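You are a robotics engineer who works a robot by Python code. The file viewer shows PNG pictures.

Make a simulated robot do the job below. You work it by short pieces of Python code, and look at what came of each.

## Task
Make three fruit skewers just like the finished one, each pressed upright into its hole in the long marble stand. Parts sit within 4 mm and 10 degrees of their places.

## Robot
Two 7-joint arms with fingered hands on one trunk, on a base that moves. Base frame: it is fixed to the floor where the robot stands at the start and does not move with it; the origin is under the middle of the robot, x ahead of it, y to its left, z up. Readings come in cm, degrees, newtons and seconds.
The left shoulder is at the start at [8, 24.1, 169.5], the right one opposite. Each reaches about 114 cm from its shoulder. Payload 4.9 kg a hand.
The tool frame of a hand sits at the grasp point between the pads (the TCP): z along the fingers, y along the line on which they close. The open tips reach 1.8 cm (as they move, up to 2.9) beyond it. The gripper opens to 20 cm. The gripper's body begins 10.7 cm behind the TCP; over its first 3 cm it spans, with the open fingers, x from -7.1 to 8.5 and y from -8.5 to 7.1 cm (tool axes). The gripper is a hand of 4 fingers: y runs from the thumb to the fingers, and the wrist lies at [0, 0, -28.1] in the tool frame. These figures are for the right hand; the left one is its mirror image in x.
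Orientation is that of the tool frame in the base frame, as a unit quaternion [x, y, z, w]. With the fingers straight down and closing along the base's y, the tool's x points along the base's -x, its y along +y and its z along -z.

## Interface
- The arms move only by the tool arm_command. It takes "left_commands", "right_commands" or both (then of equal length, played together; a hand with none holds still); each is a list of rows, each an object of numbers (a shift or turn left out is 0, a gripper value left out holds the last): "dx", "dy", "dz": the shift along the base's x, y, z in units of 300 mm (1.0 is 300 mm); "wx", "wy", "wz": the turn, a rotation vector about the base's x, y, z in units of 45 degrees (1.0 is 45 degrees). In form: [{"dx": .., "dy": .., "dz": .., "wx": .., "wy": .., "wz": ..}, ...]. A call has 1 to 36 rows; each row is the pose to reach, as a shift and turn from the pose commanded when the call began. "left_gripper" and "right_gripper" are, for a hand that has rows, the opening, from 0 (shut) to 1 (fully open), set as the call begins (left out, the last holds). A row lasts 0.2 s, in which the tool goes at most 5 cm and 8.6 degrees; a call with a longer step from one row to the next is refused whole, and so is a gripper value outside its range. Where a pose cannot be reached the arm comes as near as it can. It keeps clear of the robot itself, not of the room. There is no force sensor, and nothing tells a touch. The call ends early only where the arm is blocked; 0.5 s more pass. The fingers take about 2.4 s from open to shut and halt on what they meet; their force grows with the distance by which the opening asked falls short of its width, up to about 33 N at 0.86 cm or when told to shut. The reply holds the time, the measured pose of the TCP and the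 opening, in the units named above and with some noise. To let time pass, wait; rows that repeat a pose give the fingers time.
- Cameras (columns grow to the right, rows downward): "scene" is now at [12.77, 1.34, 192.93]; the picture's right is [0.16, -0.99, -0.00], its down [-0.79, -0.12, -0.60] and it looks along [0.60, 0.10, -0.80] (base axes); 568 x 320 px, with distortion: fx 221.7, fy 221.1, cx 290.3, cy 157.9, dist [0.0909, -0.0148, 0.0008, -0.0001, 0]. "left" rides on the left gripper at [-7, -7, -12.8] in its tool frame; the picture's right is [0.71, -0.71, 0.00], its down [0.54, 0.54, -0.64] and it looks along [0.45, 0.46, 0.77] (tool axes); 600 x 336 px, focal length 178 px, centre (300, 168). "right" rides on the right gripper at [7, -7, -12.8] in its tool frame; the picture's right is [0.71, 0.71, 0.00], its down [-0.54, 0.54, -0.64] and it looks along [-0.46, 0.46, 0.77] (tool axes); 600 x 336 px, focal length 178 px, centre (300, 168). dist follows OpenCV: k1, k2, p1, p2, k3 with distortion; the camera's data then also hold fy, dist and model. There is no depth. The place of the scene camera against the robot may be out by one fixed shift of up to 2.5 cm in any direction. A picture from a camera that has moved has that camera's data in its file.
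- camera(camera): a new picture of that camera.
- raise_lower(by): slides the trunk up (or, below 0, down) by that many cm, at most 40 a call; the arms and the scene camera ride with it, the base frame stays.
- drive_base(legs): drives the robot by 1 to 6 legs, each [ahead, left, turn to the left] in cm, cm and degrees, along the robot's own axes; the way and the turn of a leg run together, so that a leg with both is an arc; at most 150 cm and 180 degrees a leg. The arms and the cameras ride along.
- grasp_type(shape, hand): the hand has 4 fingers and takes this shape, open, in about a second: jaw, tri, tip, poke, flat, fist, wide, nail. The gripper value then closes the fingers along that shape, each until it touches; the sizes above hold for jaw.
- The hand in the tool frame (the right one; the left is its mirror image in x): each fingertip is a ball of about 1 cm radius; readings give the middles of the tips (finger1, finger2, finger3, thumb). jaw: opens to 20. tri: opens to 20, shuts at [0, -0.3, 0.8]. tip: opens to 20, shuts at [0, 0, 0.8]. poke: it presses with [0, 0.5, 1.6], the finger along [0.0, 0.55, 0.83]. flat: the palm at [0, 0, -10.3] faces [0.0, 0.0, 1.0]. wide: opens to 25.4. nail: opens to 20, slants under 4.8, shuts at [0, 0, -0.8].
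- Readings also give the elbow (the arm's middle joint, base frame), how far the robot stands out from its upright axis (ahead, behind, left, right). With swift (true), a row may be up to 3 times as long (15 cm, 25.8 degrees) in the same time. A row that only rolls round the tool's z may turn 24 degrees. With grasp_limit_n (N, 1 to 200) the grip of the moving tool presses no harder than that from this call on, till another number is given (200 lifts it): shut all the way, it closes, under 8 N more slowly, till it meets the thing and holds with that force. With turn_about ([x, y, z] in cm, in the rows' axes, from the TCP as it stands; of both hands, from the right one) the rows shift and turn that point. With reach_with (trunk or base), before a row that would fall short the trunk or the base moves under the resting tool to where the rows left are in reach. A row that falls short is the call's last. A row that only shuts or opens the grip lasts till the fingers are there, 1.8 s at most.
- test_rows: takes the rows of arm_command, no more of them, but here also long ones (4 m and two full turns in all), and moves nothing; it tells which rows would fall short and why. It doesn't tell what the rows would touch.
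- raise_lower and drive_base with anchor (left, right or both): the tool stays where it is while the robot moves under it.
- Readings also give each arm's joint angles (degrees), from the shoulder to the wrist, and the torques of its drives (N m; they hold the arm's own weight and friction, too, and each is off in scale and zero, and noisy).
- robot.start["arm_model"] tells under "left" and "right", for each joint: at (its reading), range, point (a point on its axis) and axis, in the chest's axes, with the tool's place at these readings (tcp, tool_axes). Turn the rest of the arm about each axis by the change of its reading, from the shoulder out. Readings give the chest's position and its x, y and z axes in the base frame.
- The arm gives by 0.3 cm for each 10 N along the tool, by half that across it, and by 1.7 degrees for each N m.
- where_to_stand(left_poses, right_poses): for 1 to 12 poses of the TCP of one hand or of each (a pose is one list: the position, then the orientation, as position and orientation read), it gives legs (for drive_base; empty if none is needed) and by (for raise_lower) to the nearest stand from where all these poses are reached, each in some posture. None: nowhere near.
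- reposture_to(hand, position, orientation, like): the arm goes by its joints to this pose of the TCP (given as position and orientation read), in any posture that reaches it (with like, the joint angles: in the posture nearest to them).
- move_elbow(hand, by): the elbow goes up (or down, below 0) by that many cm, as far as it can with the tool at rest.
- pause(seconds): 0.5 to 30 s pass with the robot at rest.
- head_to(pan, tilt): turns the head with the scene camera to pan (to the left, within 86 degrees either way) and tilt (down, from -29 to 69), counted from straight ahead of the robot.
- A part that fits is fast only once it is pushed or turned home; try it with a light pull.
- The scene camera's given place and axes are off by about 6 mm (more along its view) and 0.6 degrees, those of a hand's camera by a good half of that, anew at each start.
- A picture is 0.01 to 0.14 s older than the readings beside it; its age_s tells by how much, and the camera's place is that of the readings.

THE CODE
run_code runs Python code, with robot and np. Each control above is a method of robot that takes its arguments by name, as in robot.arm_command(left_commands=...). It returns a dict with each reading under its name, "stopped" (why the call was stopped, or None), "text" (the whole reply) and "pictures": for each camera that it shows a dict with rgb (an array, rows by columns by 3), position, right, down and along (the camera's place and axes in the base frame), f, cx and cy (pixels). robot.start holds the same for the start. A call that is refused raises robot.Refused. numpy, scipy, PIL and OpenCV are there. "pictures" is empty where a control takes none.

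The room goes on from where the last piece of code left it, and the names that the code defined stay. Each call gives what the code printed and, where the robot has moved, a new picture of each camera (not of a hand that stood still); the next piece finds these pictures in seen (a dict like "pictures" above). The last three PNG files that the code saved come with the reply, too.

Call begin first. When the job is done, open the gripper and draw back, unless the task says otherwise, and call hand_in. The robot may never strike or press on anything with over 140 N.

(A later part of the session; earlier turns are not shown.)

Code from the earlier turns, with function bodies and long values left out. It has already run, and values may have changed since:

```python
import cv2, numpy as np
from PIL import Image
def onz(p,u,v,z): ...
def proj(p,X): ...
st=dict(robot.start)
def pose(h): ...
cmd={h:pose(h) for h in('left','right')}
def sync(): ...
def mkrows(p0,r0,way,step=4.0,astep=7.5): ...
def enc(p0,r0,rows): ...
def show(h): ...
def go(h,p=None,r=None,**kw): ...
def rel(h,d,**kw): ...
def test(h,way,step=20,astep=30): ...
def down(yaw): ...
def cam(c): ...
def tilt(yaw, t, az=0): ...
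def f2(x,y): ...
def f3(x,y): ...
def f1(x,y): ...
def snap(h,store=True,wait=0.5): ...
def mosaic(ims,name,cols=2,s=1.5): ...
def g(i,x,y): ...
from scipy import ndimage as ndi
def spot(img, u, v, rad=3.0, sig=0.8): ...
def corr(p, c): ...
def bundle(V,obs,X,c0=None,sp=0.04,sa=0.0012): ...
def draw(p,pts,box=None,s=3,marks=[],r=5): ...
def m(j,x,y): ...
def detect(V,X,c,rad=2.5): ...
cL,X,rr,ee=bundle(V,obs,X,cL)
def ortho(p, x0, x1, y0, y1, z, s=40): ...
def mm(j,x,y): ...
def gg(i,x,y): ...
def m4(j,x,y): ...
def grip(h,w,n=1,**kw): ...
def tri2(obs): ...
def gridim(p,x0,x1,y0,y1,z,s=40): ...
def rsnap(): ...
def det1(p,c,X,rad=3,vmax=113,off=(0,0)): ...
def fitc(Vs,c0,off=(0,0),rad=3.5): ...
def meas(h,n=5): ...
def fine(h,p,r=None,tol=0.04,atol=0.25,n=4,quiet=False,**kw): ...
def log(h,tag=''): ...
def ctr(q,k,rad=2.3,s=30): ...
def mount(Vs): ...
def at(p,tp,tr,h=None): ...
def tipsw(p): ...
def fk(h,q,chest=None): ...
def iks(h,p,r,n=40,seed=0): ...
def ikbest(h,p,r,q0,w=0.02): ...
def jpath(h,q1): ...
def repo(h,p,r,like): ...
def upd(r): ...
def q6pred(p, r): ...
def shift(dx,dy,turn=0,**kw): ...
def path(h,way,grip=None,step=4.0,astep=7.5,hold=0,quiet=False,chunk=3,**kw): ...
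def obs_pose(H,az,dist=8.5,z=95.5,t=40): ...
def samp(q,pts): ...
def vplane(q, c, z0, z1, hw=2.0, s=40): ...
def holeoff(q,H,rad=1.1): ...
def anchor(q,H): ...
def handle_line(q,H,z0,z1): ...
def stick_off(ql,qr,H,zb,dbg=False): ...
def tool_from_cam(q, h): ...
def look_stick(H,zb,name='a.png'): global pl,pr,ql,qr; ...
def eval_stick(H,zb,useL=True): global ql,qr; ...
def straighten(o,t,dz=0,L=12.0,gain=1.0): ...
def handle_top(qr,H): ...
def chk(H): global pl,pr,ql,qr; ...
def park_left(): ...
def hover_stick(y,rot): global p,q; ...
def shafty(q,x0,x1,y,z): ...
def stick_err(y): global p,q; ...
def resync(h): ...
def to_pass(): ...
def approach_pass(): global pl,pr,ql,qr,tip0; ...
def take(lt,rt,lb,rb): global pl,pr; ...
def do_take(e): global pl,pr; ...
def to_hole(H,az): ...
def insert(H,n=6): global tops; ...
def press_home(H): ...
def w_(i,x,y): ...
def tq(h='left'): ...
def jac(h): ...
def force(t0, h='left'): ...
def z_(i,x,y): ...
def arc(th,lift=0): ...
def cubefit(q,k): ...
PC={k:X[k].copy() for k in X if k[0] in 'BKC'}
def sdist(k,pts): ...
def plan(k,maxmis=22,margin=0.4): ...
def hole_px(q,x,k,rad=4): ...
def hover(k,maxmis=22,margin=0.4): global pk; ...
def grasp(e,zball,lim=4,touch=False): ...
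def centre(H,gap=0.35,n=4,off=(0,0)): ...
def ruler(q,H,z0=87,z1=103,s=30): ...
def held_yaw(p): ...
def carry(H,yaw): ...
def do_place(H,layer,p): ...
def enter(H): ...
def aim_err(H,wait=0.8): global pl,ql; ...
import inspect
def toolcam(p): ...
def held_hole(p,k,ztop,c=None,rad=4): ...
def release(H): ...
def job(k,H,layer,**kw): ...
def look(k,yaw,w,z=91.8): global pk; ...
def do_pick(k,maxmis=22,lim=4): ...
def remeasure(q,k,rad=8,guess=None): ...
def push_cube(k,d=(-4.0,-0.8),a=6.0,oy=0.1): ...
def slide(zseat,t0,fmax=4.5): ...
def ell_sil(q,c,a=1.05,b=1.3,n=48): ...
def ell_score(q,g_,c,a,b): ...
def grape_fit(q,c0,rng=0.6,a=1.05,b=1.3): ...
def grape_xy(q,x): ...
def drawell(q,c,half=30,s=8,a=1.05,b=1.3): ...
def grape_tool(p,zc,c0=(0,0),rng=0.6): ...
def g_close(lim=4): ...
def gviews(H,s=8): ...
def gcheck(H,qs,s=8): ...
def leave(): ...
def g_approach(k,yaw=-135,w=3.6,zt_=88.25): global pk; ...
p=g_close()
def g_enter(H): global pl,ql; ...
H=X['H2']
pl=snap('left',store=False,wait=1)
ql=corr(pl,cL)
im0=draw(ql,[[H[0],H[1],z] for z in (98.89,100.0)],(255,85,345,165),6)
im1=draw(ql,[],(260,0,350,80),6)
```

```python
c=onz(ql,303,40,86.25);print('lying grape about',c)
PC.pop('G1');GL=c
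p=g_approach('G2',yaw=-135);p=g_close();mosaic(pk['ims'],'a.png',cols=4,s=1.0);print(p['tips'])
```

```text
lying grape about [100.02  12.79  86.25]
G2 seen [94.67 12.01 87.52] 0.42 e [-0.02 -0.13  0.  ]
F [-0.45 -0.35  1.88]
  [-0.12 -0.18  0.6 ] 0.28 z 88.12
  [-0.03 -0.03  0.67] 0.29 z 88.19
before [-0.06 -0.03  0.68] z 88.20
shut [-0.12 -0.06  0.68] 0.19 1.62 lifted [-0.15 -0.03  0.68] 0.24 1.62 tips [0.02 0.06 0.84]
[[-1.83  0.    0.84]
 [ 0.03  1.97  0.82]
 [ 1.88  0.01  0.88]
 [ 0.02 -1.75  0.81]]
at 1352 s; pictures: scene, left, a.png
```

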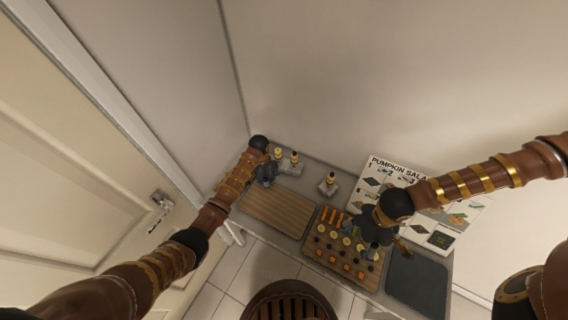

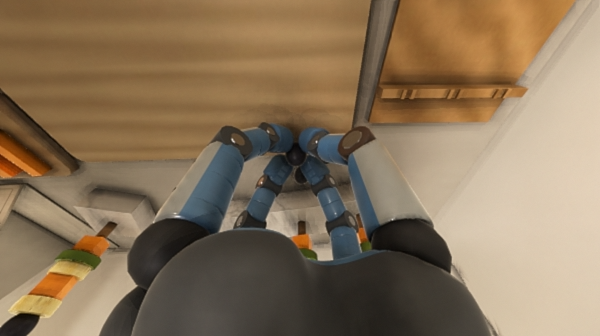

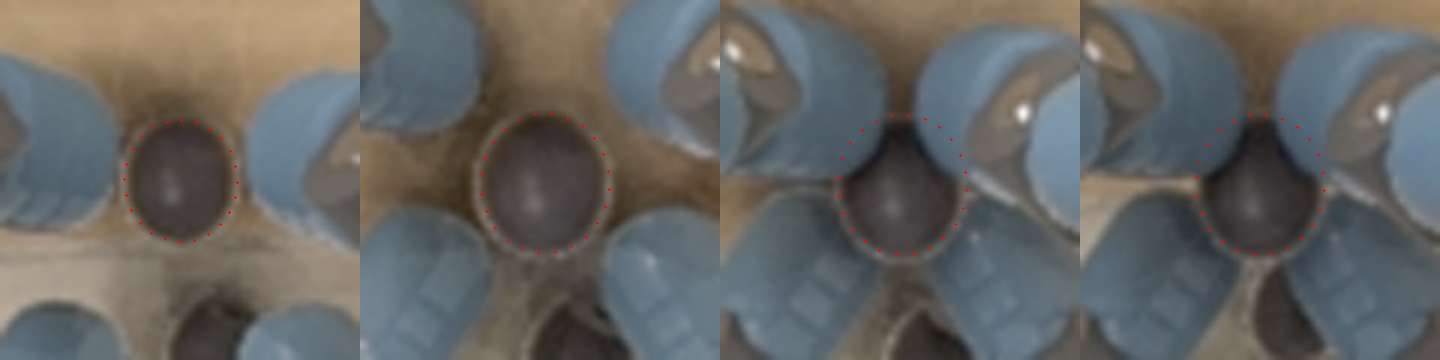

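```python
def g_enter(H,depth=-0.72):
    global pl,ql
    e=centre(H,gap=0.35,n=5)
    c0=grape_tool(pl,pk['zbot']-1.3,pk['hole'],0.36)[0]
    t0=tq();F=np.zeros(3)
    for i in range(12):
        a,b,_=aim_err(H,0);c=0.6*a+0.4*b
        lat=np.clip(F[:2]*0.035*(np.abs(F[:2])>0.8),-0.1,0.1)
        if c[2]>-0.3: lat=lat-np.clip(c[:2]*0.4,-0.05,0.05)
        rel('left',np.r_[lat,-0.16],step=0.08,chunk=9,quiet=True);F=force(t0)
        a,b,_=aim_err(H,0);c=0.6*a+0.4*b;g=grape_tool(pl,pk['zbot']-1.3,c0,0.36)[0];print(c,F,g-c0)
        if F[2]>2.5 or np.linalg.norm(g-c0)>0.12: return c,False
        if c[2]<depth: return c,True
    return c,False
pk['hole']=np.array([-0.03,0.06,0.88]);pk['zbot']=2.18
H=X['H3'];carry(H,-130);c,ok=g_enter(H)
if ok or c[2]<-0.6:
    grip('left',3.6,5);rel('left',[0,0,3.6],step=0.8,chunk=9,quiet=True);PC.pop('G2')
else:
    rel('left',[0,0,0.5-c[2]],step=0.4,chunk=9,quiet=True)
pl=snap('left',store=False);ql=corr(pl,cL);mosaic(gcheck(H,[ql]),'a.png',cols=1,s=1.2);print(ok)
```

```text
centred 4 [0.   0.11 0.07] [-0.03  0.06  0.88]
[-0.1  -0.03  0.05] [ 0.17  0.25 -0.35] [0.03 0.03 0.  ]
[-0.19 -0.   -0.19] [-0.18  0.51 -0.56] [0.03 0.03 0.  ]
[-0.05 -0.05 -0.2 ] [ 0.21  0.5  -0.78] [0. 0. 0.]
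[-0.09 -0.   -0.45] [-0.06  0.35 -0.04] [ 0.   -0.03  0.  ]
[-0.1  -0.07 -0.67] [ 0.    0.71 -2.04] [ 0.   -0.03  0.  ]
[-0.17  0.04 -0.77] [-0.16  0.32 -0.63] [0. 0. 0.]
True
at 1371 s; pictures: scene, left, a.png
```

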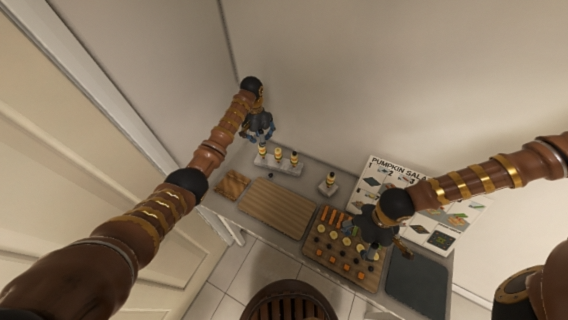

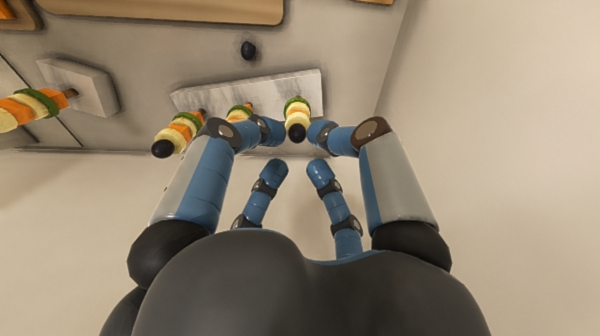

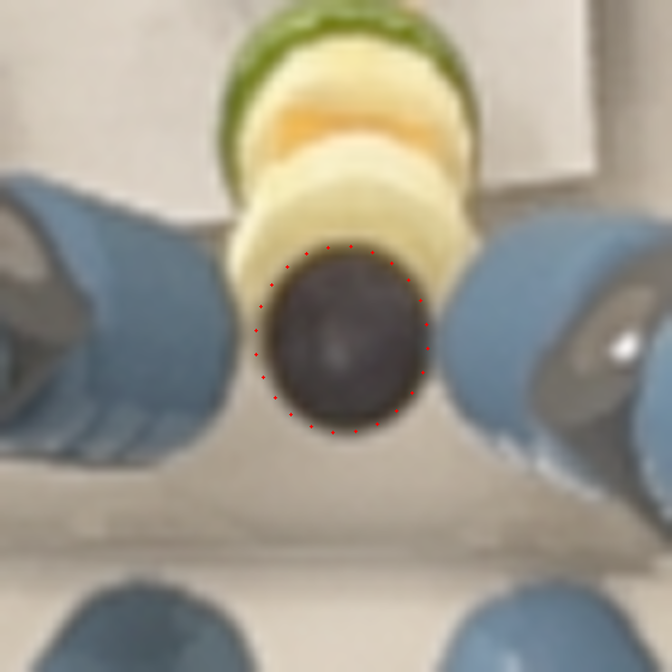

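```python
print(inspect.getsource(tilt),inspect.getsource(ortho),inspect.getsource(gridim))
leave()
go('left',[96,12.8,96],tilt(-135,15,0),grip=5/20,step=3,chunk=6,quiet=True)
go('left',[97.5,12.8,91],step=1.5,chunk=6,quiet=True)
p1=snap('left',store=False,wait=1);q1=corr(p1,cL)
go('left',[96.5,12.8,92],tilt(-100,15,0),step=1.5,chunk=6,quiet=True)
p2=snap('left',store=False,wait=1);q2=corr(p2,cL)
go('left',[96.5,12.8,92],tilt(-175,15,0),step=1.5,chunk=6,quiet=True)
p3=snap('left',store=False,wait=1);q3=corr(p3,cL)
def crop(q,c,half=25,s=10,g=0.55):
    u,v=np.round(proj(q,c)).astype(int);box=(u-half,v-half,u+half,v+half)
    return draw(q|{'rgb':(255*(q['rgb']/255.)**g).astype(np.uint8)},[c],box,s)
mosaic([crop(q,GL) for q in (q1,q2,q3)],'a.png',cols=3,s=1)
```

```text
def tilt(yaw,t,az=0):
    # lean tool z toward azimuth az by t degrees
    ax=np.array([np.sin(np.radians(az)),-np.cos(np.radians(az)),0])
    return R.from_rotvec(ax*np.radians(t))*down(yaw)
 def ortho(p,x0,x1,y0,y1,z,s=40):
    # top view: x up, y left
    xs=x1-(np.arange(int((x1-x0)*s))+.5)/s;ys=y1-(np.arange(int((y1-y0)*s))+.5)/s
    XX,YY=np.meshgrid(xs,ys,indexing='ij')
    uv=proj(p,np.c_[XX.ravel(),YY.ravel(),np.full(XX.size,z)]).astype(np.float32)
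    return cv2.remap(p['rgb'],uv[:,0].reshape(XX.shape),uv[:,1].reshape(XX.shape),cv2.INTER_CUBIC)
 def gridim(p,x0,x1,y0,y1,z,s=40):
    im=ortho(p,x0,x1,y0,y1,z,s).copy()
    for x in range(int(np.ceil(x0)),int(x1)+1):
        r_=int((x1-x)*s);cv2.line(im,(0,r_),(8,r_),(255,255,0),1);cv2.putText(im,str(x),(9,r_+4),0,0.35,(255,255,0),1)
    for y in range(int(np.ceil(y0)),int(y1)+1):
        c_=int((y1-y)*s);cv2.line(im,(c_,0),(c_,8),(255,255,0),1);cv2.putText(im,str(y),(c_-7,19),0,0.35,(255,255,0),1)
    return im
at 1382 s; pictures: scene, left, a.png
```

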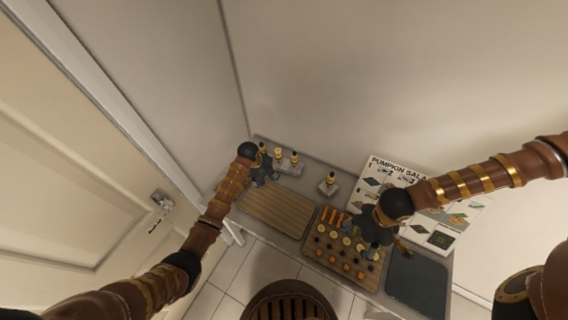

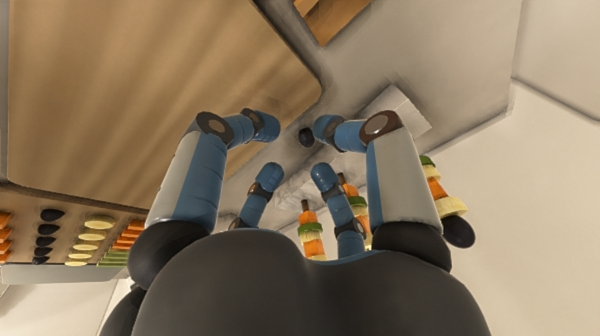

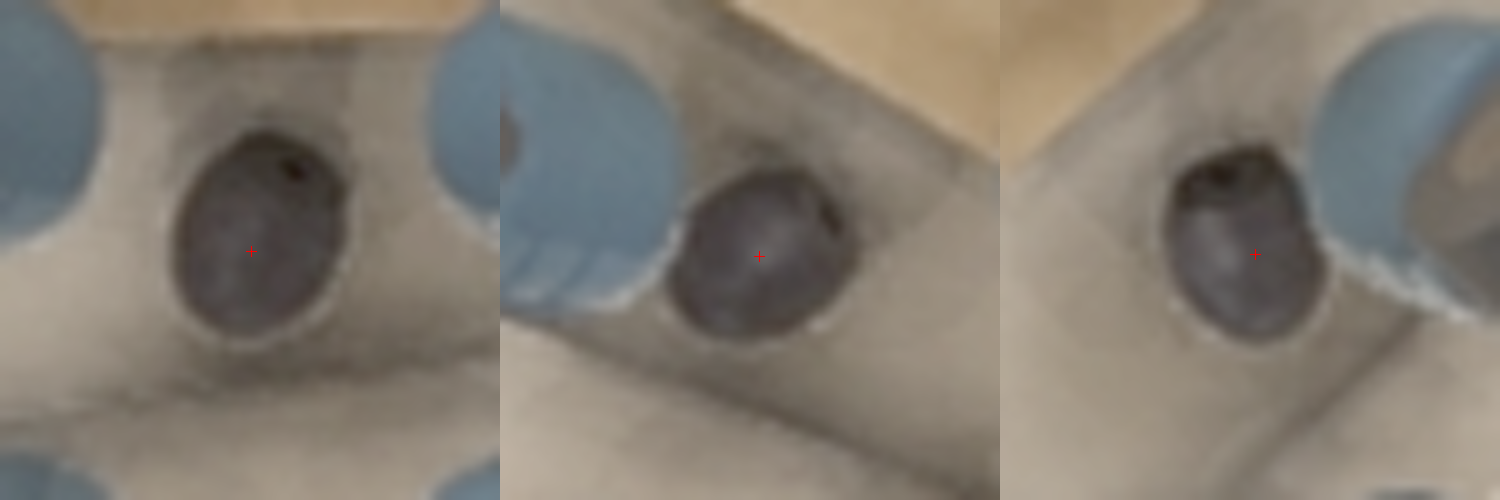

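```python
from scipy.spatial import ConvexHull
from scipy.optimize import minimize
def axis_d(az,el): 
    a,e=np.radians([az,el]);return np.array([np.cos(a)*np.cos(e),np.sin(a)*np.cos(e),np.sin(e)])
def gpts(c,d,a,b,t,n=28,m=16):
    # d: base -> round end; t: distance centre -> flat base
    u=np.cross(d,[0.1,0.2,1.0]) if abs(d[2])<0.9 else np.cross(d,[1,0,0]);u/=np.linalg.norm(u);v=np.cross(d,u)
    ph=np.linspace(np.arcsin(-min(t/b,1)),np.pi/2,m)[:,None,None];th=np.linspace(0,2*np.pi,n,endpoint=False)[None,:,None]
    return (c+b*np.sin(ph)*d+a*np.cos(ph)*(np.cos(th)*u+np.sin(th)*v)).reshape(-1,3)
def gsil(q,P,n=48):
    uv=proj(q,P);h=uv[ConvexHull(uv).vertices];h=np.vstack([h,h[:1]]);s=np.r_[0,np.cumsum(np.linalg.norm(np.diff(h,axis=0),axis=1))]
    f=lambda t: np.c_[np.interp(t%s[-1],s,h[:,0]),np.interp(t%s[-1],s,h[:,1])]
    t=np.linspace(0,s[-1],n,endpoint=False);w=f(t);tg=f(t+1)-f(t-1);nr=np.c_[tg[:,1],-tg[:,0]];nr/=np.linalg.norm(nr,axis=1)[:,None]
    if ((w-w.mean(0))*nr).sum()<0: nr=-nr
    return w,nr
def gimg(q): return ndi.gaussian_filter(q['rgb'][...,:2].astype(float).mean(2),0.5)**0.7
def gscore(q,g_,P):
    w,nr=gsil(q,P);f=lambda w: ndi.map_coordinates(g_,w[:,::-1].T,order=1)
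    return np.clip(f(w+nr*0.9)-f(w-nr*0.9),-1,12).mean()
def drawg(q,P,extra=[],half=25,s=10,g=0.55):
    w,_=gsil(q,P,28);u,v=np.round(w.mean(0)).astype(int);box=(u-half,v-half,u+half,v+half)
    im=draw(q|{'rgb':(255*(q['rgb']/255.)**g).astype(np.uint8)},extra,box,s)
    for uu,vv in w: cv2.circle(im,(int((uu-box[0]+.5)*s),int((vv-box[1]+.5)*s)),1,(0,255,0),-1)
    return im
qs=[q1,q2,q3];gs=[gimg(q) for q in qs]
hp=[np.round(proj(q,GL))-25+np.array(o)/10-.5 for q,o in zip(qs,[(292,171),(326,216),(223,179)])]
def cost(x):
    c=x[:3];d=axis_d(x[3]*30,x[4]*30);P=gpts(c,d,*x[5:8]);off=np.r_[0,0,x[8:12]].reshape(3,2)
    tot=0
    for q,g_,h,o in zip(qs,gs,hp,off):
        qq=q|{'cx':q['cx']+o[0],'cy':q['cy']+o[1]};tot+=-gscore(qq,g_,P)+0.8*((proj(qq,c-d*x[7])-h)**2).sum()
    return tot+0.3*(off**2).sum()
x0=np.r_[GL,-20/30,0,1.0,1.45,1.1,0,0,0,0]
r=minimize(cost,x0,method='Powell',options=dict(xtol=1e-3,ftol=1e-5,direc=np.eye(12)*0.1));x=r.x;print(r.fun,x[:3],x[3:5]*30,x[5:8],x[8:])
d=axis_d(x[3]*30,x[4]*30);P=gpts(x[:3],d,*x[5:8]);print('lowest',P[:,2].min())
off=np.r_[0,0,x[8:12]].reshape(3,2)
mosaic([drawg(q|{'cx':q['cx']+o[0],'cy':q['cy']+o[1]},P,[x[:3]-d*x[7]]) for q,o in zip(qs,off)],'a.png',cols=3,s=1)
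Image.fromarray(np.hstack([gridim(q1,94,108,4,20,86.22,40),gridim(q3,94,108,4,20,86.22,40)])).save('b.png')
```

```text
-19.975916830265042 [99.75 12.89 86.23] [-22.64  13.56] [0.99 1.4  0.95] [-0.89  0.51 -0.38  0.51]
lowest 85.21703529237107
at 1382 s; pictures: a.png, b.png
```

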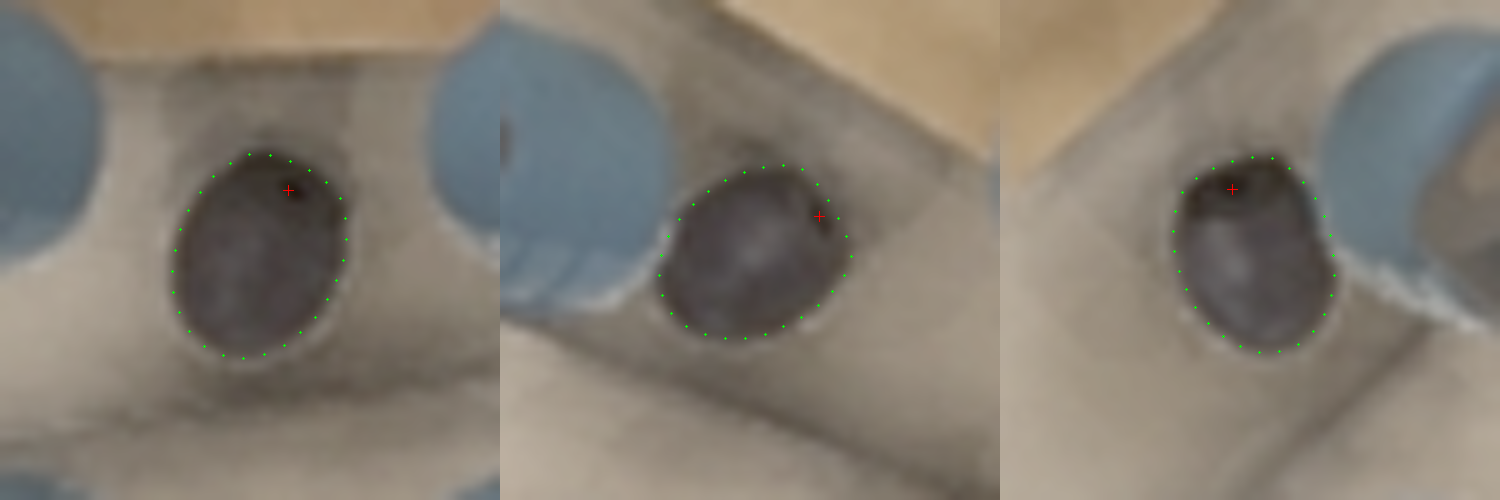

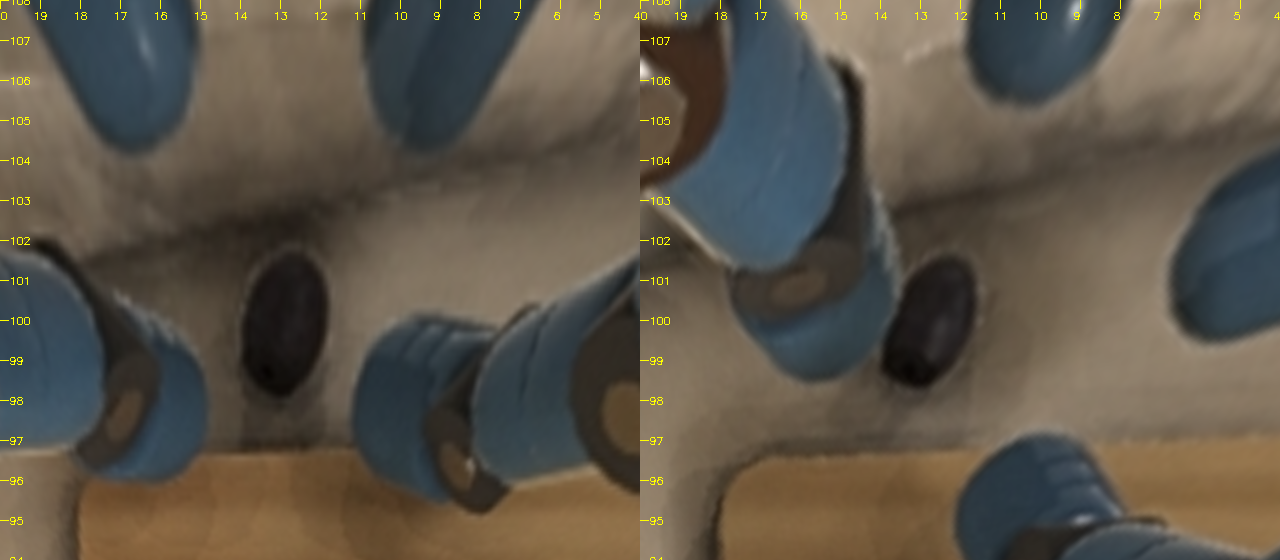

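```python
GL=x[:3].copy();GD=d.copy();GSH=(1.0,1.42,0.97)
go('left',[88,5,97],down(-135),step=3,chunk=6,quiet=True)
ims=[]
for sh in ('tri','tip'):
    upd(robot.grasp_type(shape=sh,hand='left'))
    for w in (4,1.8,0.5):
        grip('left',w,10 if w==4 else 4);print(sh,w,st['left_width'],st['left_fingertips'])
    ims.append(snap('left',store=False)['rgb'])
upd(robot.grasp_type(shape='jaw',hand='left'));grip('left',3.4,10);print(st['left_fingertips'],st['left_position'])
mosaic(ims,'a.png',s=1.1)
```

```text
tri 4 4.04 [[-2.93, -0.01, 0.84], [-0.03, 2.92, 0.79], [2.85, 0.0, 0.84], [-0.09, -3.01, 0.76]]
tri 1.8 1.71 [[-1.71, -0.01, 0.75], [-0.01, 1.8, 0.83], [1.65, -0.01, 0.8], [0.01, -1.77, 0.81]]
tri 0.5 0.48 [[-1.26, -0.05, 0.9], [-0.02, 1.27, 0.92], [1.28, 0.03, 0.84], [0.0, -1.26, 0.99]]
tip 4 3.97 [[-14.58, -0.02, -1.33], [-0.03, 2.91, 0.79], [14.67, 0.0, -1.44], [0.02, -3.04, 0.8]]
tip 1.8 1.72 [[-14.47, 0.01, -1.22], [0.03, 1.81, 0.83], [14.47, 0.01, -1.26], [0.05, -1.79, 0.77]]
tip 0.5 0.47 [[-14.59, -0.05, -1.35], [-0.04, 1.2, 0.82], [14.59, 0.05, -1.44], [-0.01, -1.22, 0.79]]
[[-2.69, 0.05, 0.74], [-0.06, 2.75, 0.89], [2.58, 0.03, 0.81], [0.01, -2.78, 0.82]] [87.83, 5.14, 96.89]
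at 1409 s; pictures: scene, left, a.png
```

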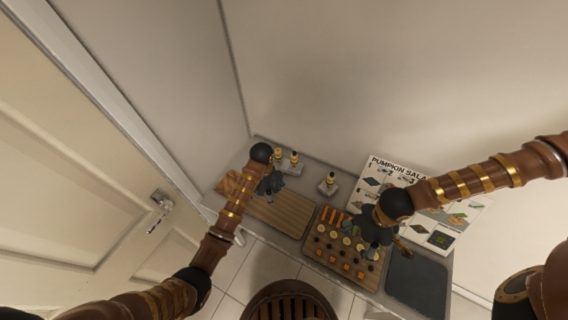

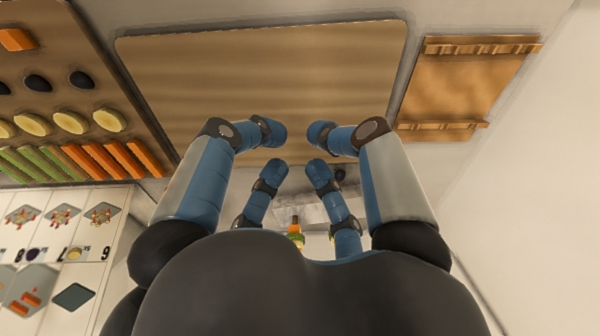

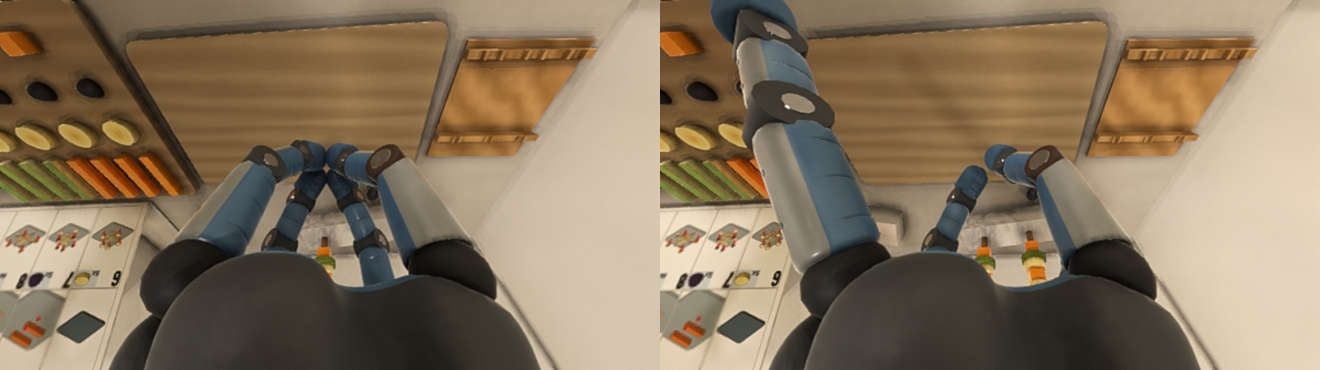

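```python
ZTAB=85.22
rot=tilt(-138,18,0)
go('left',[96,12.9,95],rot,grip=3.2/20,step=3,chunk=6,quiet=True)
go('left',[99.6,12.9,91],step=1.2,chunk=6,quiet=True)
def gfit(q,c,az,el,zfix=None,free_el=True):
    g_=gimg(q)
    def P_(x):
        d=axis_d(x[2]*40,x[3]*40 if free_el else el);P=gpts(np.r_[x[:2],0],d,*GSH);dz=(ZTAB if zfix is None else zfix)-P[:,2].min();return P+[0,0,dz],d,dz
    x0=np.r_[c[:2],az/40,el/40];best=None
    for dx in (-0.4,0,0.4):
        for dy in (-0.4,0,0.4):
            s=gscore(q,g_,P_(x0+[dx,dy,0,0])[0])
            if best is None or s>best[0]: best=(s,x0+[dx,dy,0,0])
    r=minimize(lambda x:-gscore(q,g_,P_(x)[0]),best[1],method='Nelder-Mead',options=dict(initial_simplex=best[1]+np.vstack([np.zeros(4),np.eye(4)*0.2]),xatol=0.01,fatol=0.005))
    P,d,dz=P_(r.x);return np.r_[r.x[:2],dz],r.x[2]*40,(r.x[3]*40 if free_el else el),-r.fun,P
def tipsw(p):
    tp,tr=tool_from_cam(corr(p,cL),'left');return tp+tr.apply(p['tips'])
p=snap('left',store=False,wait=1);q=corr(p,cL);c,az,el,s,P=gfit(q,GL,-23,13,free_el=False);print(c,az,s);print(tipsw(p),tipsw(p).mean(0))
mosaic([drawg(q,P,half=45,s=6)],'a.png',cols=1,s=1.2)
```

```text
[99.9  12.89 86.24] -20.916004274401967 5.301248596183171
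[[ 98.11  11.47  89.73]
 [101.58  11.29  90.84]
 [101.69  14.82  90.84]
 [ 98.3   14.98  89.83]] [99.92 13.14 90.31]
at 1413 s; pictures: scene, left, a.png
```

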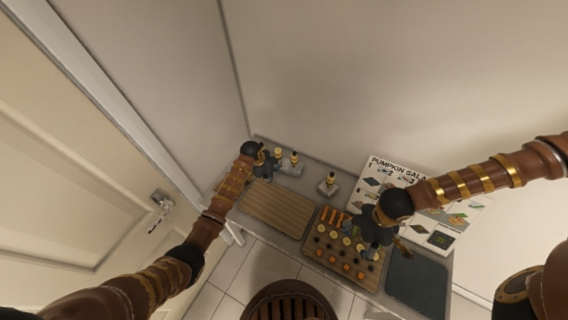

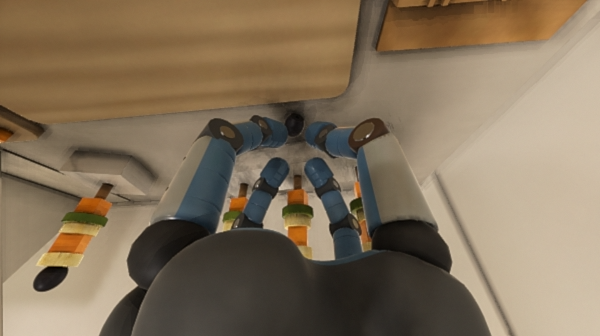

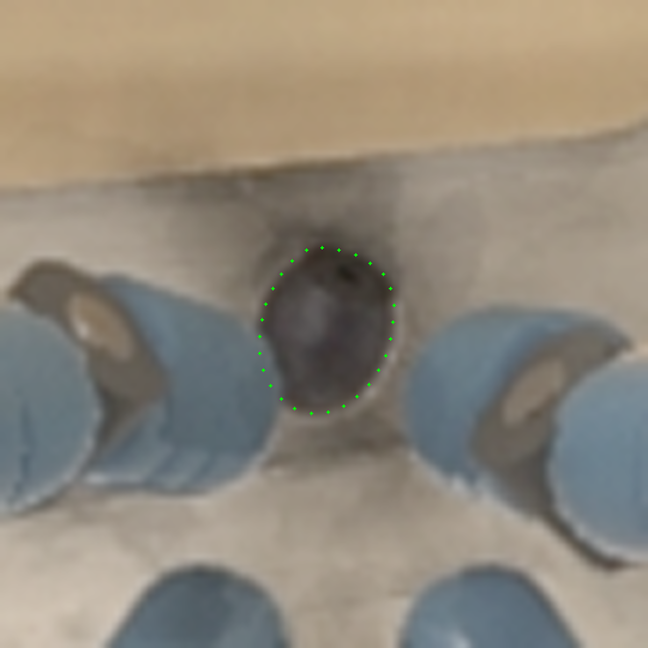

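```python
rel('left',[0.05,-0.28,-1.4],step=0.5,chunk=9,quiet=True);upd(robot.pause(seconds=0.5));t0=tq()
for dz in (-0.5,-0.5,-0.45,-0.4):
    rel('left',[0,0,dz],step=0.25,chunk=9,quiet=True);F=force(t0);print(F,st['left_position'])
    if F[2]>2.5: break
p=snap('left',store=False,wait=0.5);q=corr(p,cL);c,az,el,s,P=gfit(q,GL,-23,13,free_el=False);print(c,az,s);print(tipsw(p),tipsw(p).mean(0))
mosaic([drawg(q,P,half=45,s=6)],'a.png',cols=1,s=1.2)
```

```text
[ 0.4  -0.24 -0.23] [99.85, 12.69, 88.99]
[-0.59 -0.25  0.99] [99.8, 12.79, 88.37]
[-0.62 -0.21  1.01] [99.66, 12.78, 88.07]
[ 0.12 -0.36  2.6 ] [99.79, 12.72, 87.8]
[99.8  12.93 86.24] -22.57116683646025 4.263439884829887
[[ 98.3   11.23  86.55]
 [101.69  11.09  87.62]
 [101.78  14.62  87.62]
 [ 98.39  14.77  86.61]] [100.04  12.93  87.1 ]
at 1417 s; pictures: scene, left, a.png
```

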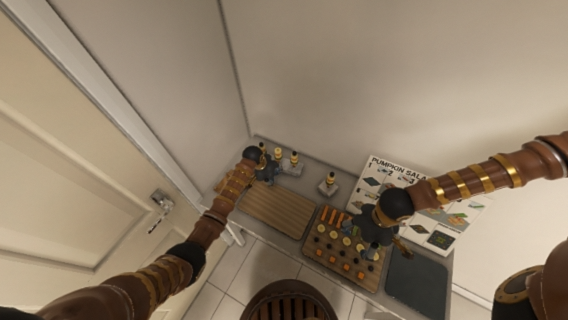

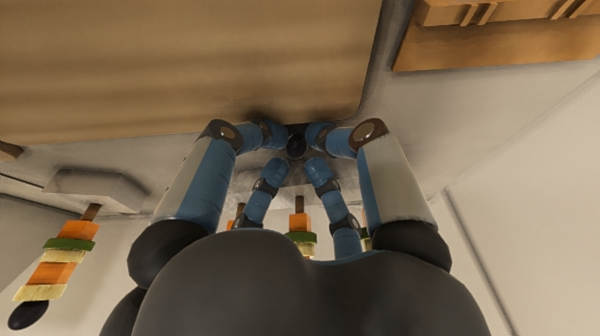

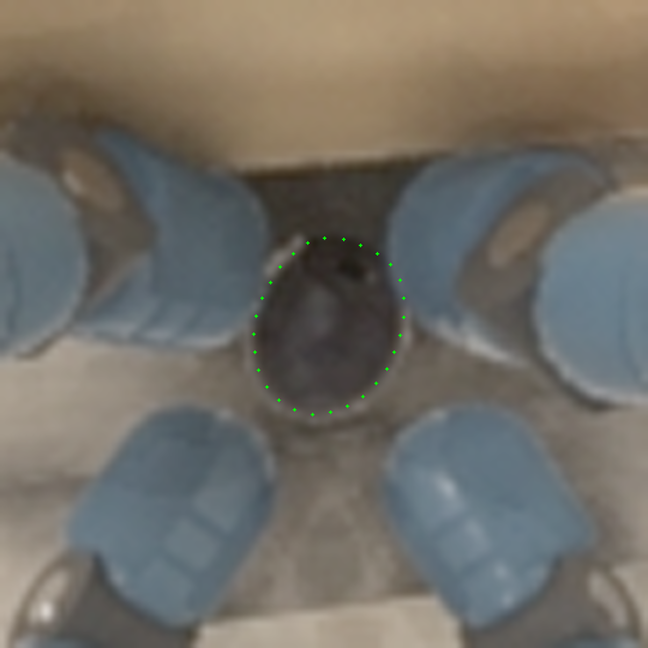

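```python
rel('left',[0,0,0.08],quiet=True);grip('left',2.8,3)
ims=[]
for i in range(2):
    rel('left',[0.2,-2,0],step=0.25,chunk=18,quiet=True);F=force(t0)
    p=snap('left',store=False,wait=0.5);q=corr(p,cL);T=tipsw(p);print(F,T.mean(0),T[:,2].min());ims.append(crop(q,np.r_[T.mean(0)[:2],86.24],half=40,s=7))
mosaic(ims,'a.png',s=1.1)
```

```text
[1.56 0.96 3.57] [100.11  10.78  86.95] 86.43687193125692
[0.26 0.81 3.96] [100.31   8.89  86.95] 86.42378919713524
at 1424 s; pictures: scene, left, a.png
```

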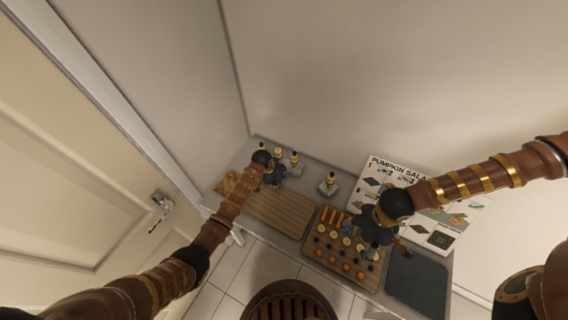

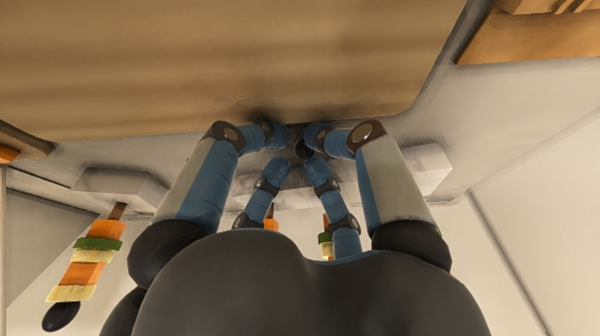

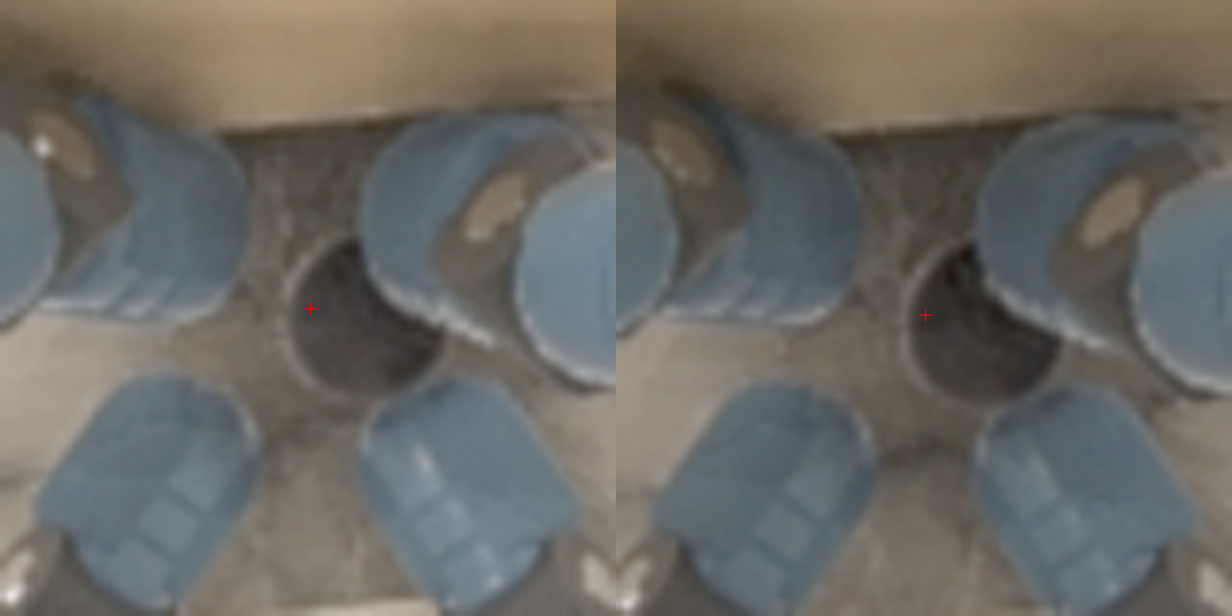

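```python
rel('left',[0,0,0.1],quiet=True)
ims=[]
for i in range(3):
    rel('left',[0.5,-4.7,0],step=0.3,chunk=18,quiet=True);F=force(t0)
    p=snap('left',store=False,wait=0.5);q=corr(p,cL);T=tipsw(p);print(F,T.mean(0),T[:,2].min());ims.append(crop(q,np.r_[T.mean(0)[:2],86.24],half=40,s=6))
    if T[:,2].min()>86.65: rel('left',[0,0,86.55-T[:,2].min()],quiet=True)
mosaic(ims,'a.png',cols=3,s=1.0)
```

```text
[-0.42 -0.35  2.55] [100.81   3.97  86.99] 86.41558012054787
[-0.52 -0.45  2.23] [101.24  -0.67  86.92] 86.35968424452064
[-1.21 -0.42  3.35] [101.75  -5.53  86.96] 86.39704662285968
at 1437 s; pictures: scene, left, a.png
```

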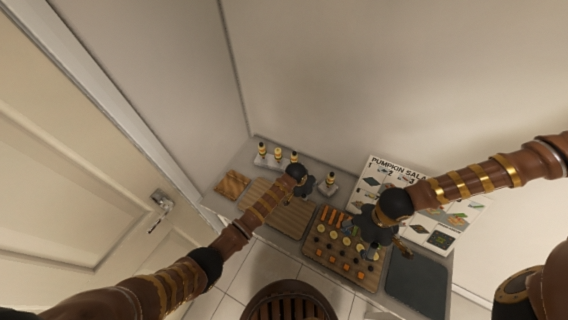

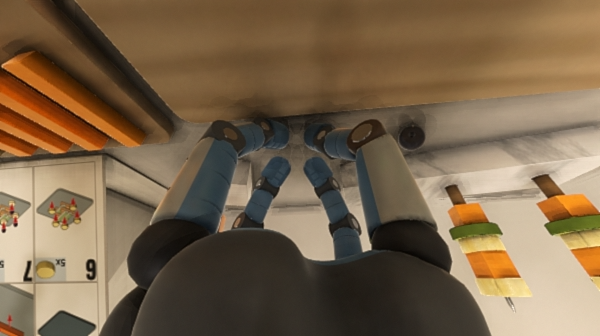

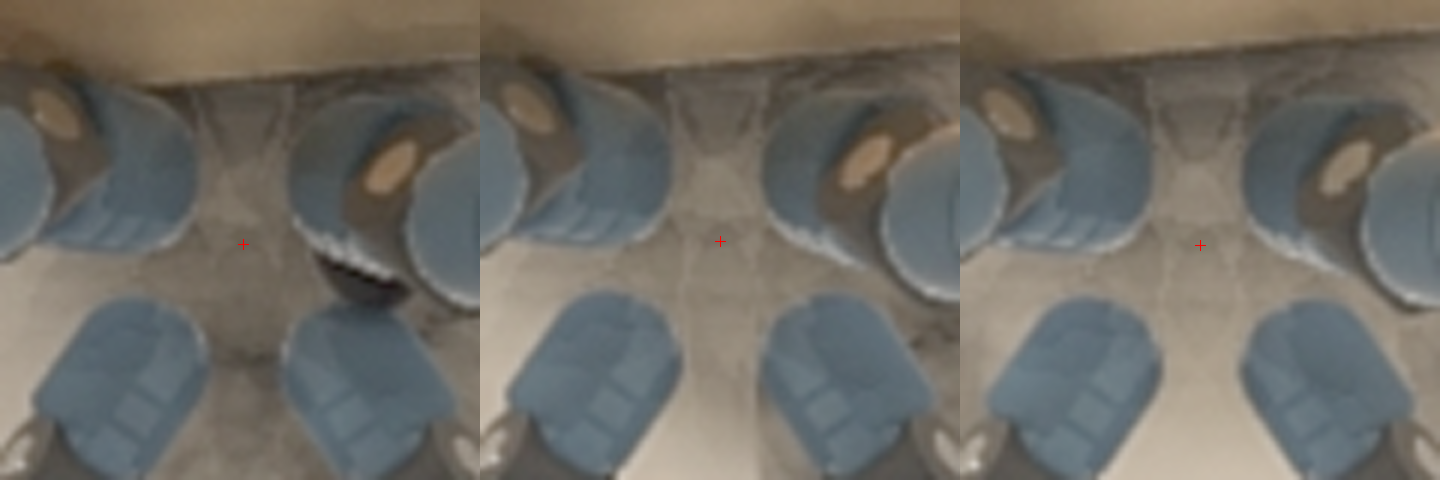

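```python
GL=onz(q,411,135,86.24);print(GL)
rel('left',[-0.8,0,4.5],step=1,chunk=9,quiet=True)
go('left',[98.5,GL[1],91.5],tilt(-135,10,0),grip=4.5/20,step=1.5,chunk=9,quiet=True)
p=snap('left',store=False,wait=1);q=corr(p,cL);c,az,el,s,P=gfit(q,GL,30,13,free_el=False);print(c,az,el,s)
mosaic([drawg(q,P,[c-axis_d(az,el)*GSH[2]],half=30,s=9),crop(q,c,30,9)],'a.png',cols=2,s=1.2)
```

```text
[100.63   5.28  86.24]
[100.89   5.72  86.24] 30.87910391953376 13 5.220280381511211
at 1442 s; pictures: scene, left, a.png
```

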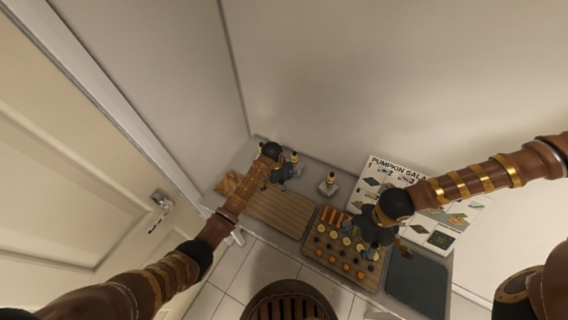

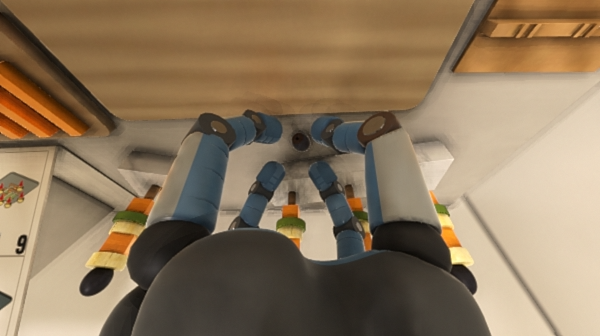

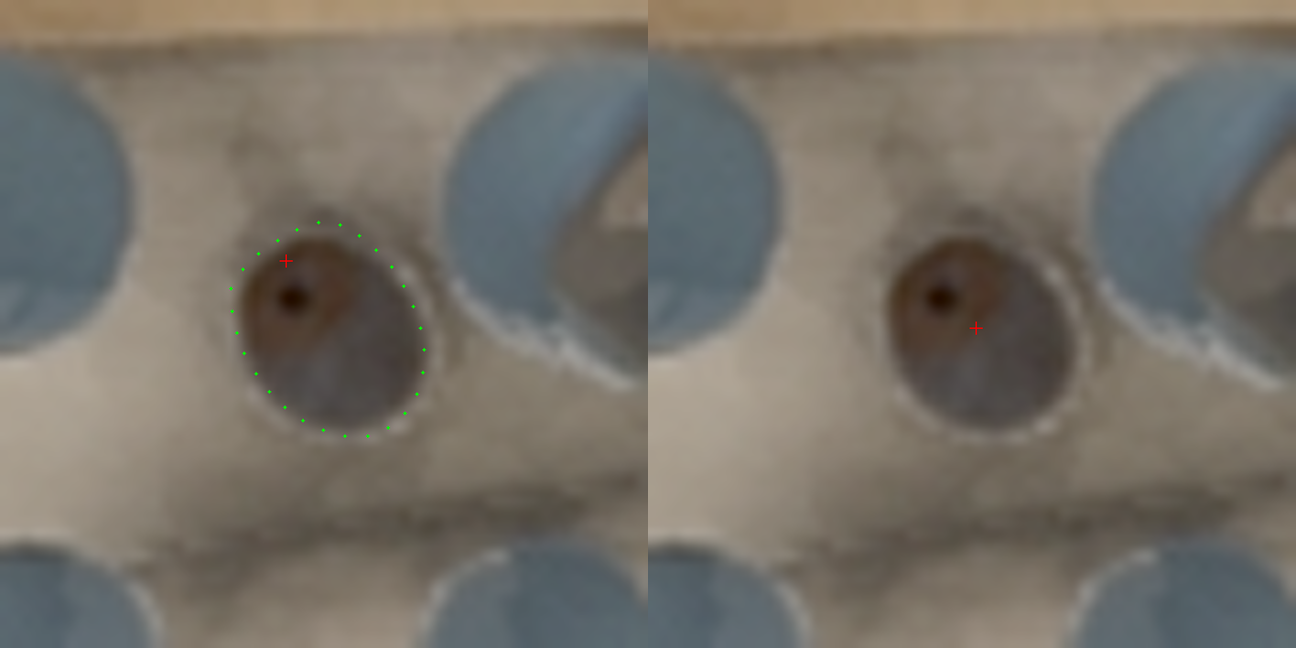

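```python
def gfit(q,c,az,el,hole=None,z0=None):
    g_=gimg(q)
    def P_(x):
        d=axis_d(x[2]*40,x[3]*40);P=gpts(np.r_[x[:2],0],d,*GSH);dz=(ZTAB if z0 is None else z0)-P[:,2].min();return P+[0,0,dz],d,dz
    def cst(x):
        P,d,dz=P_(x);v=-gscore(q,g_,P)
        if hole is not None: v+=0.8*((proj(q,np.r_[x[:2],dz]-d*GSH[2])-hole)**2).sum()
        return v
    x0=np.r_[c[:2],az/40,el/40]
    xb=min([x0+[dx,dy,0,0] for dx in (-0.6,-0.3,0,0.3,0.6) for dy in (-0.6,-0.3,0,0.3,0.6)],key=cst)
    r=minimize(cst,xb,method='Nelder-Mead',options=dict(initial_simplex=xb+np.vstack([np.zeros(4),np.eye(4)*0.2]),xatol=0.01,fatol=0.005))
    P,d,dz=P_(r.x);return np.r_[r.x[:2],dz],r.x[2]*40,r.x[3]*40,-r.fun,P
hp_=np.round(proj(q,c))-30+np.array([941-648,298])/10.8-.5
c,az,el,s,P=gfit(q,c,30,-10,hp_);print(c,az,el,s)
mosaic([drawg(q,P,[c-axis_d(az,el)*GSH[2]],half=30,s=9)],'a.png',cols=1,s=1.2)
```

```text
[101.01   5.76  86.25] 28.131699635515687 -16.708473048230765 6.3674058630338735
at 1442 s; pictures: a.png
```

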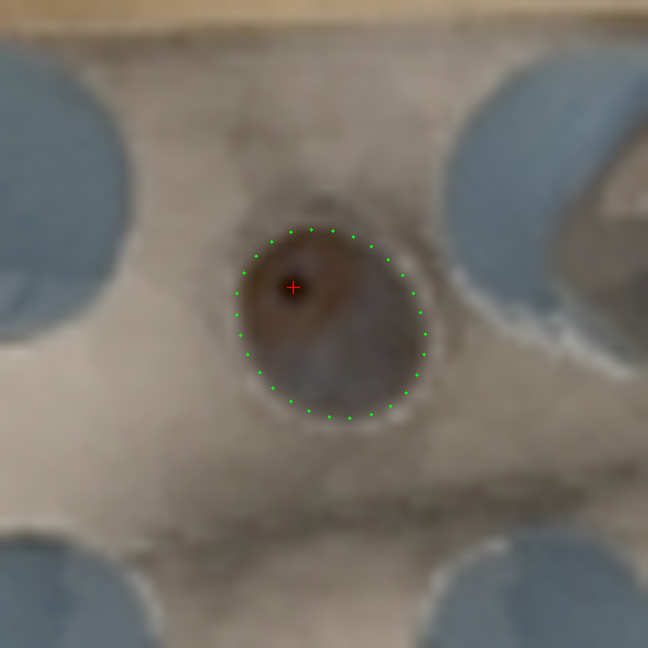

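```python
GL,GAZ,GEL=c,az,el
def cage_down(cxy,rot,w,zlow=86.55,zstart=89.3):
    global t0
    off=rot.apply([0,0,0.8])
    go('left',np.r_[cxy-off[:2],zstart+0.8+0.3],rot,grip=w/20,step=1.2,chunk=9,quiet=True,hold=2)
    p=snap('left',store=False,wait=0.8);T=tipsw(p);t0=tq()
    e=np.r_[cxy-T.mean(0)[:2],0];dz=zlow-(T[:,2].min()+np.sort(T[:,2])[1])/2
    rel('left',e*0.85+[0,0,dz+1.5],step=0.5,chunk=9,quiet=True)
    for d_ in (-0.5,-0.5,-0.3,-0.2):
        rel('left',[0,0,d_],step=0.25,chunk=9,quiet=True);F=force(t0)
        if F[2]>2.8: print('touch',F);break
    p=snap('left',store=False,wait=0.5);T=tipsw(p);print('cage',T.mean(0),T[:,2],F);return p
p=cage_down(GL[:2]+[0.1,0.05],tilt(-135,8,0),3.4)
ims=[crop(corr(p,cL),GL,40,5)]
grip('left',2.7,3)
for i in range(2):
    rel('left',[0.1,-2,0],step=0.25,chunk=18,quiet=True);F=force(t0)
    p=snap('left',store=False,wait=0.5);q=corr(p,cL);T=tipsw(p);print(F,T.mean(0),T[:,2].min());ims.append(crop(q,np.r_[T.mean(0)[:2],86.24],half=40,s=5))
mosaic(ims,'a.png',cols=3,s=1.1)
```

```text
touch [-1.17 -0.27  3.3 ]
cage [101.     5.75  86.83] [86.59 87.05 87.12 86.55] [-1.17 -0.27  3.3 ]
[-0.16 -0.13  0.79] [101.34   3.81  86.72] 86.5053840246554
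[-0.17  0.11  1.04] [101.3    1.75  86.68] 86.4752989086457
at 1455 s; pictures: scene, left, a.png
```

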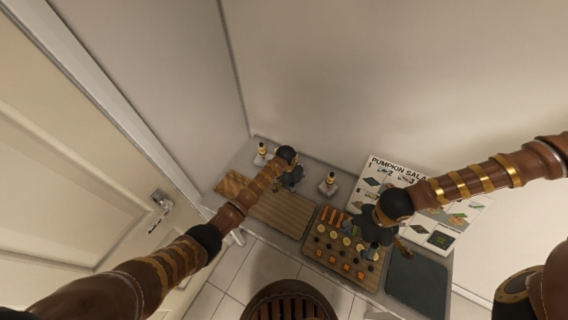

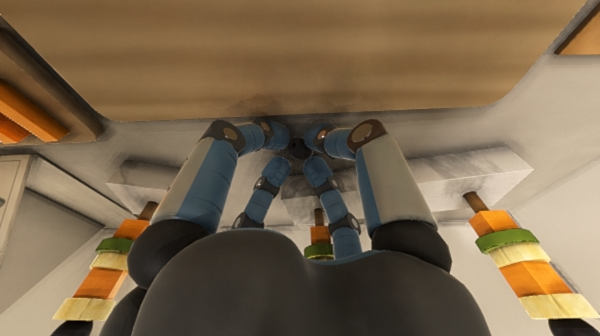

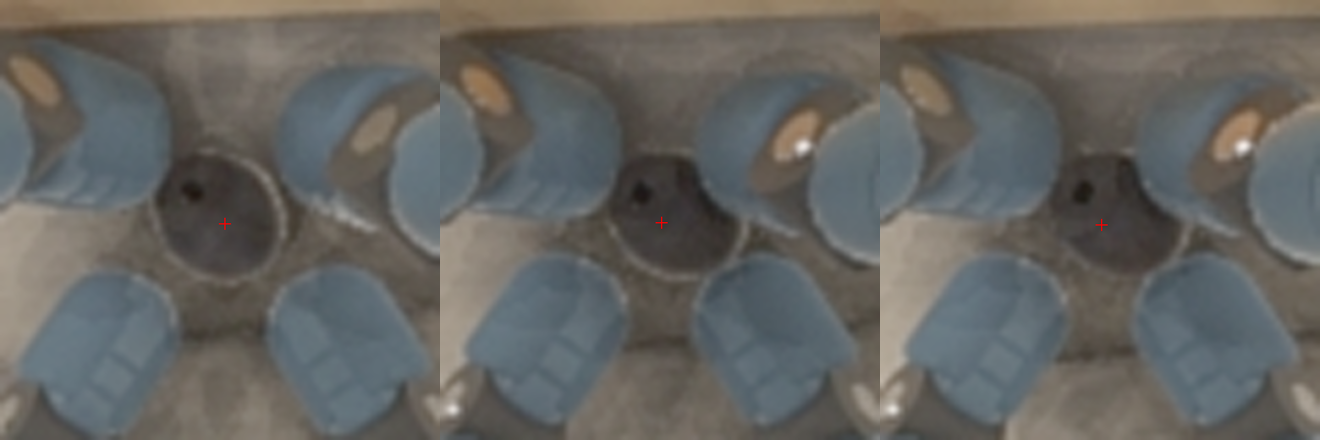

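```python
ims=[]
rel('left',[0.1,-3,0],step=0.25,chunk=18,quiet=True)
p=snap('left',store=False,wait=0.5);q=corr(p,cL);T=tipsw(p);print(force(t0),T.mean(0),T[:,2].min());ims.append(crop(q,np.r_[T.mean(0)[:2],86.24],half=40,s=5))
go('left',cmd['left'][0]+[0.2,-3.2,-0.2],down(-135),step=0.25,astep=0.7,chunk=18,quiet=True)
p=snap('left',store=False,wait=0.5);q=corr(p,cL);T=tipsw(p);print(force(t0),T.mean(0),T[:,2]);ims.append(crop(q,np.r_[T.mean(0)[:2],86.24],half=40,s=5))
rel('left',[0,0.3,0],quiet=True);grip('left',4.5,4)
p=snap('left',store=False,wait=0.5);q=corr(p,cL);T=tipsw(p);print(force(t0),T.mean(0),T[:,2]);ims.append(crop(q,np.r_[T.mean(0)[:2],86.24],half=40,s=5))
mosaic(ims,'a.png',cols=3,s=1.2)
```

```text
[-0.01 -0.15  1.08] [101.52  -1.21  86.64] 86.42628102124306
[ 1.25 -0.81 -2.88] [101.64  -4.41  86.52] [86.54 86.5  86.49 86.54]
[ 0.86 -0.68 -2.39] [101.51  -4.12  86.59] [86.64 86.56 86.59 86.57]
at 1464 s; pictures: scene, left, a.png
```

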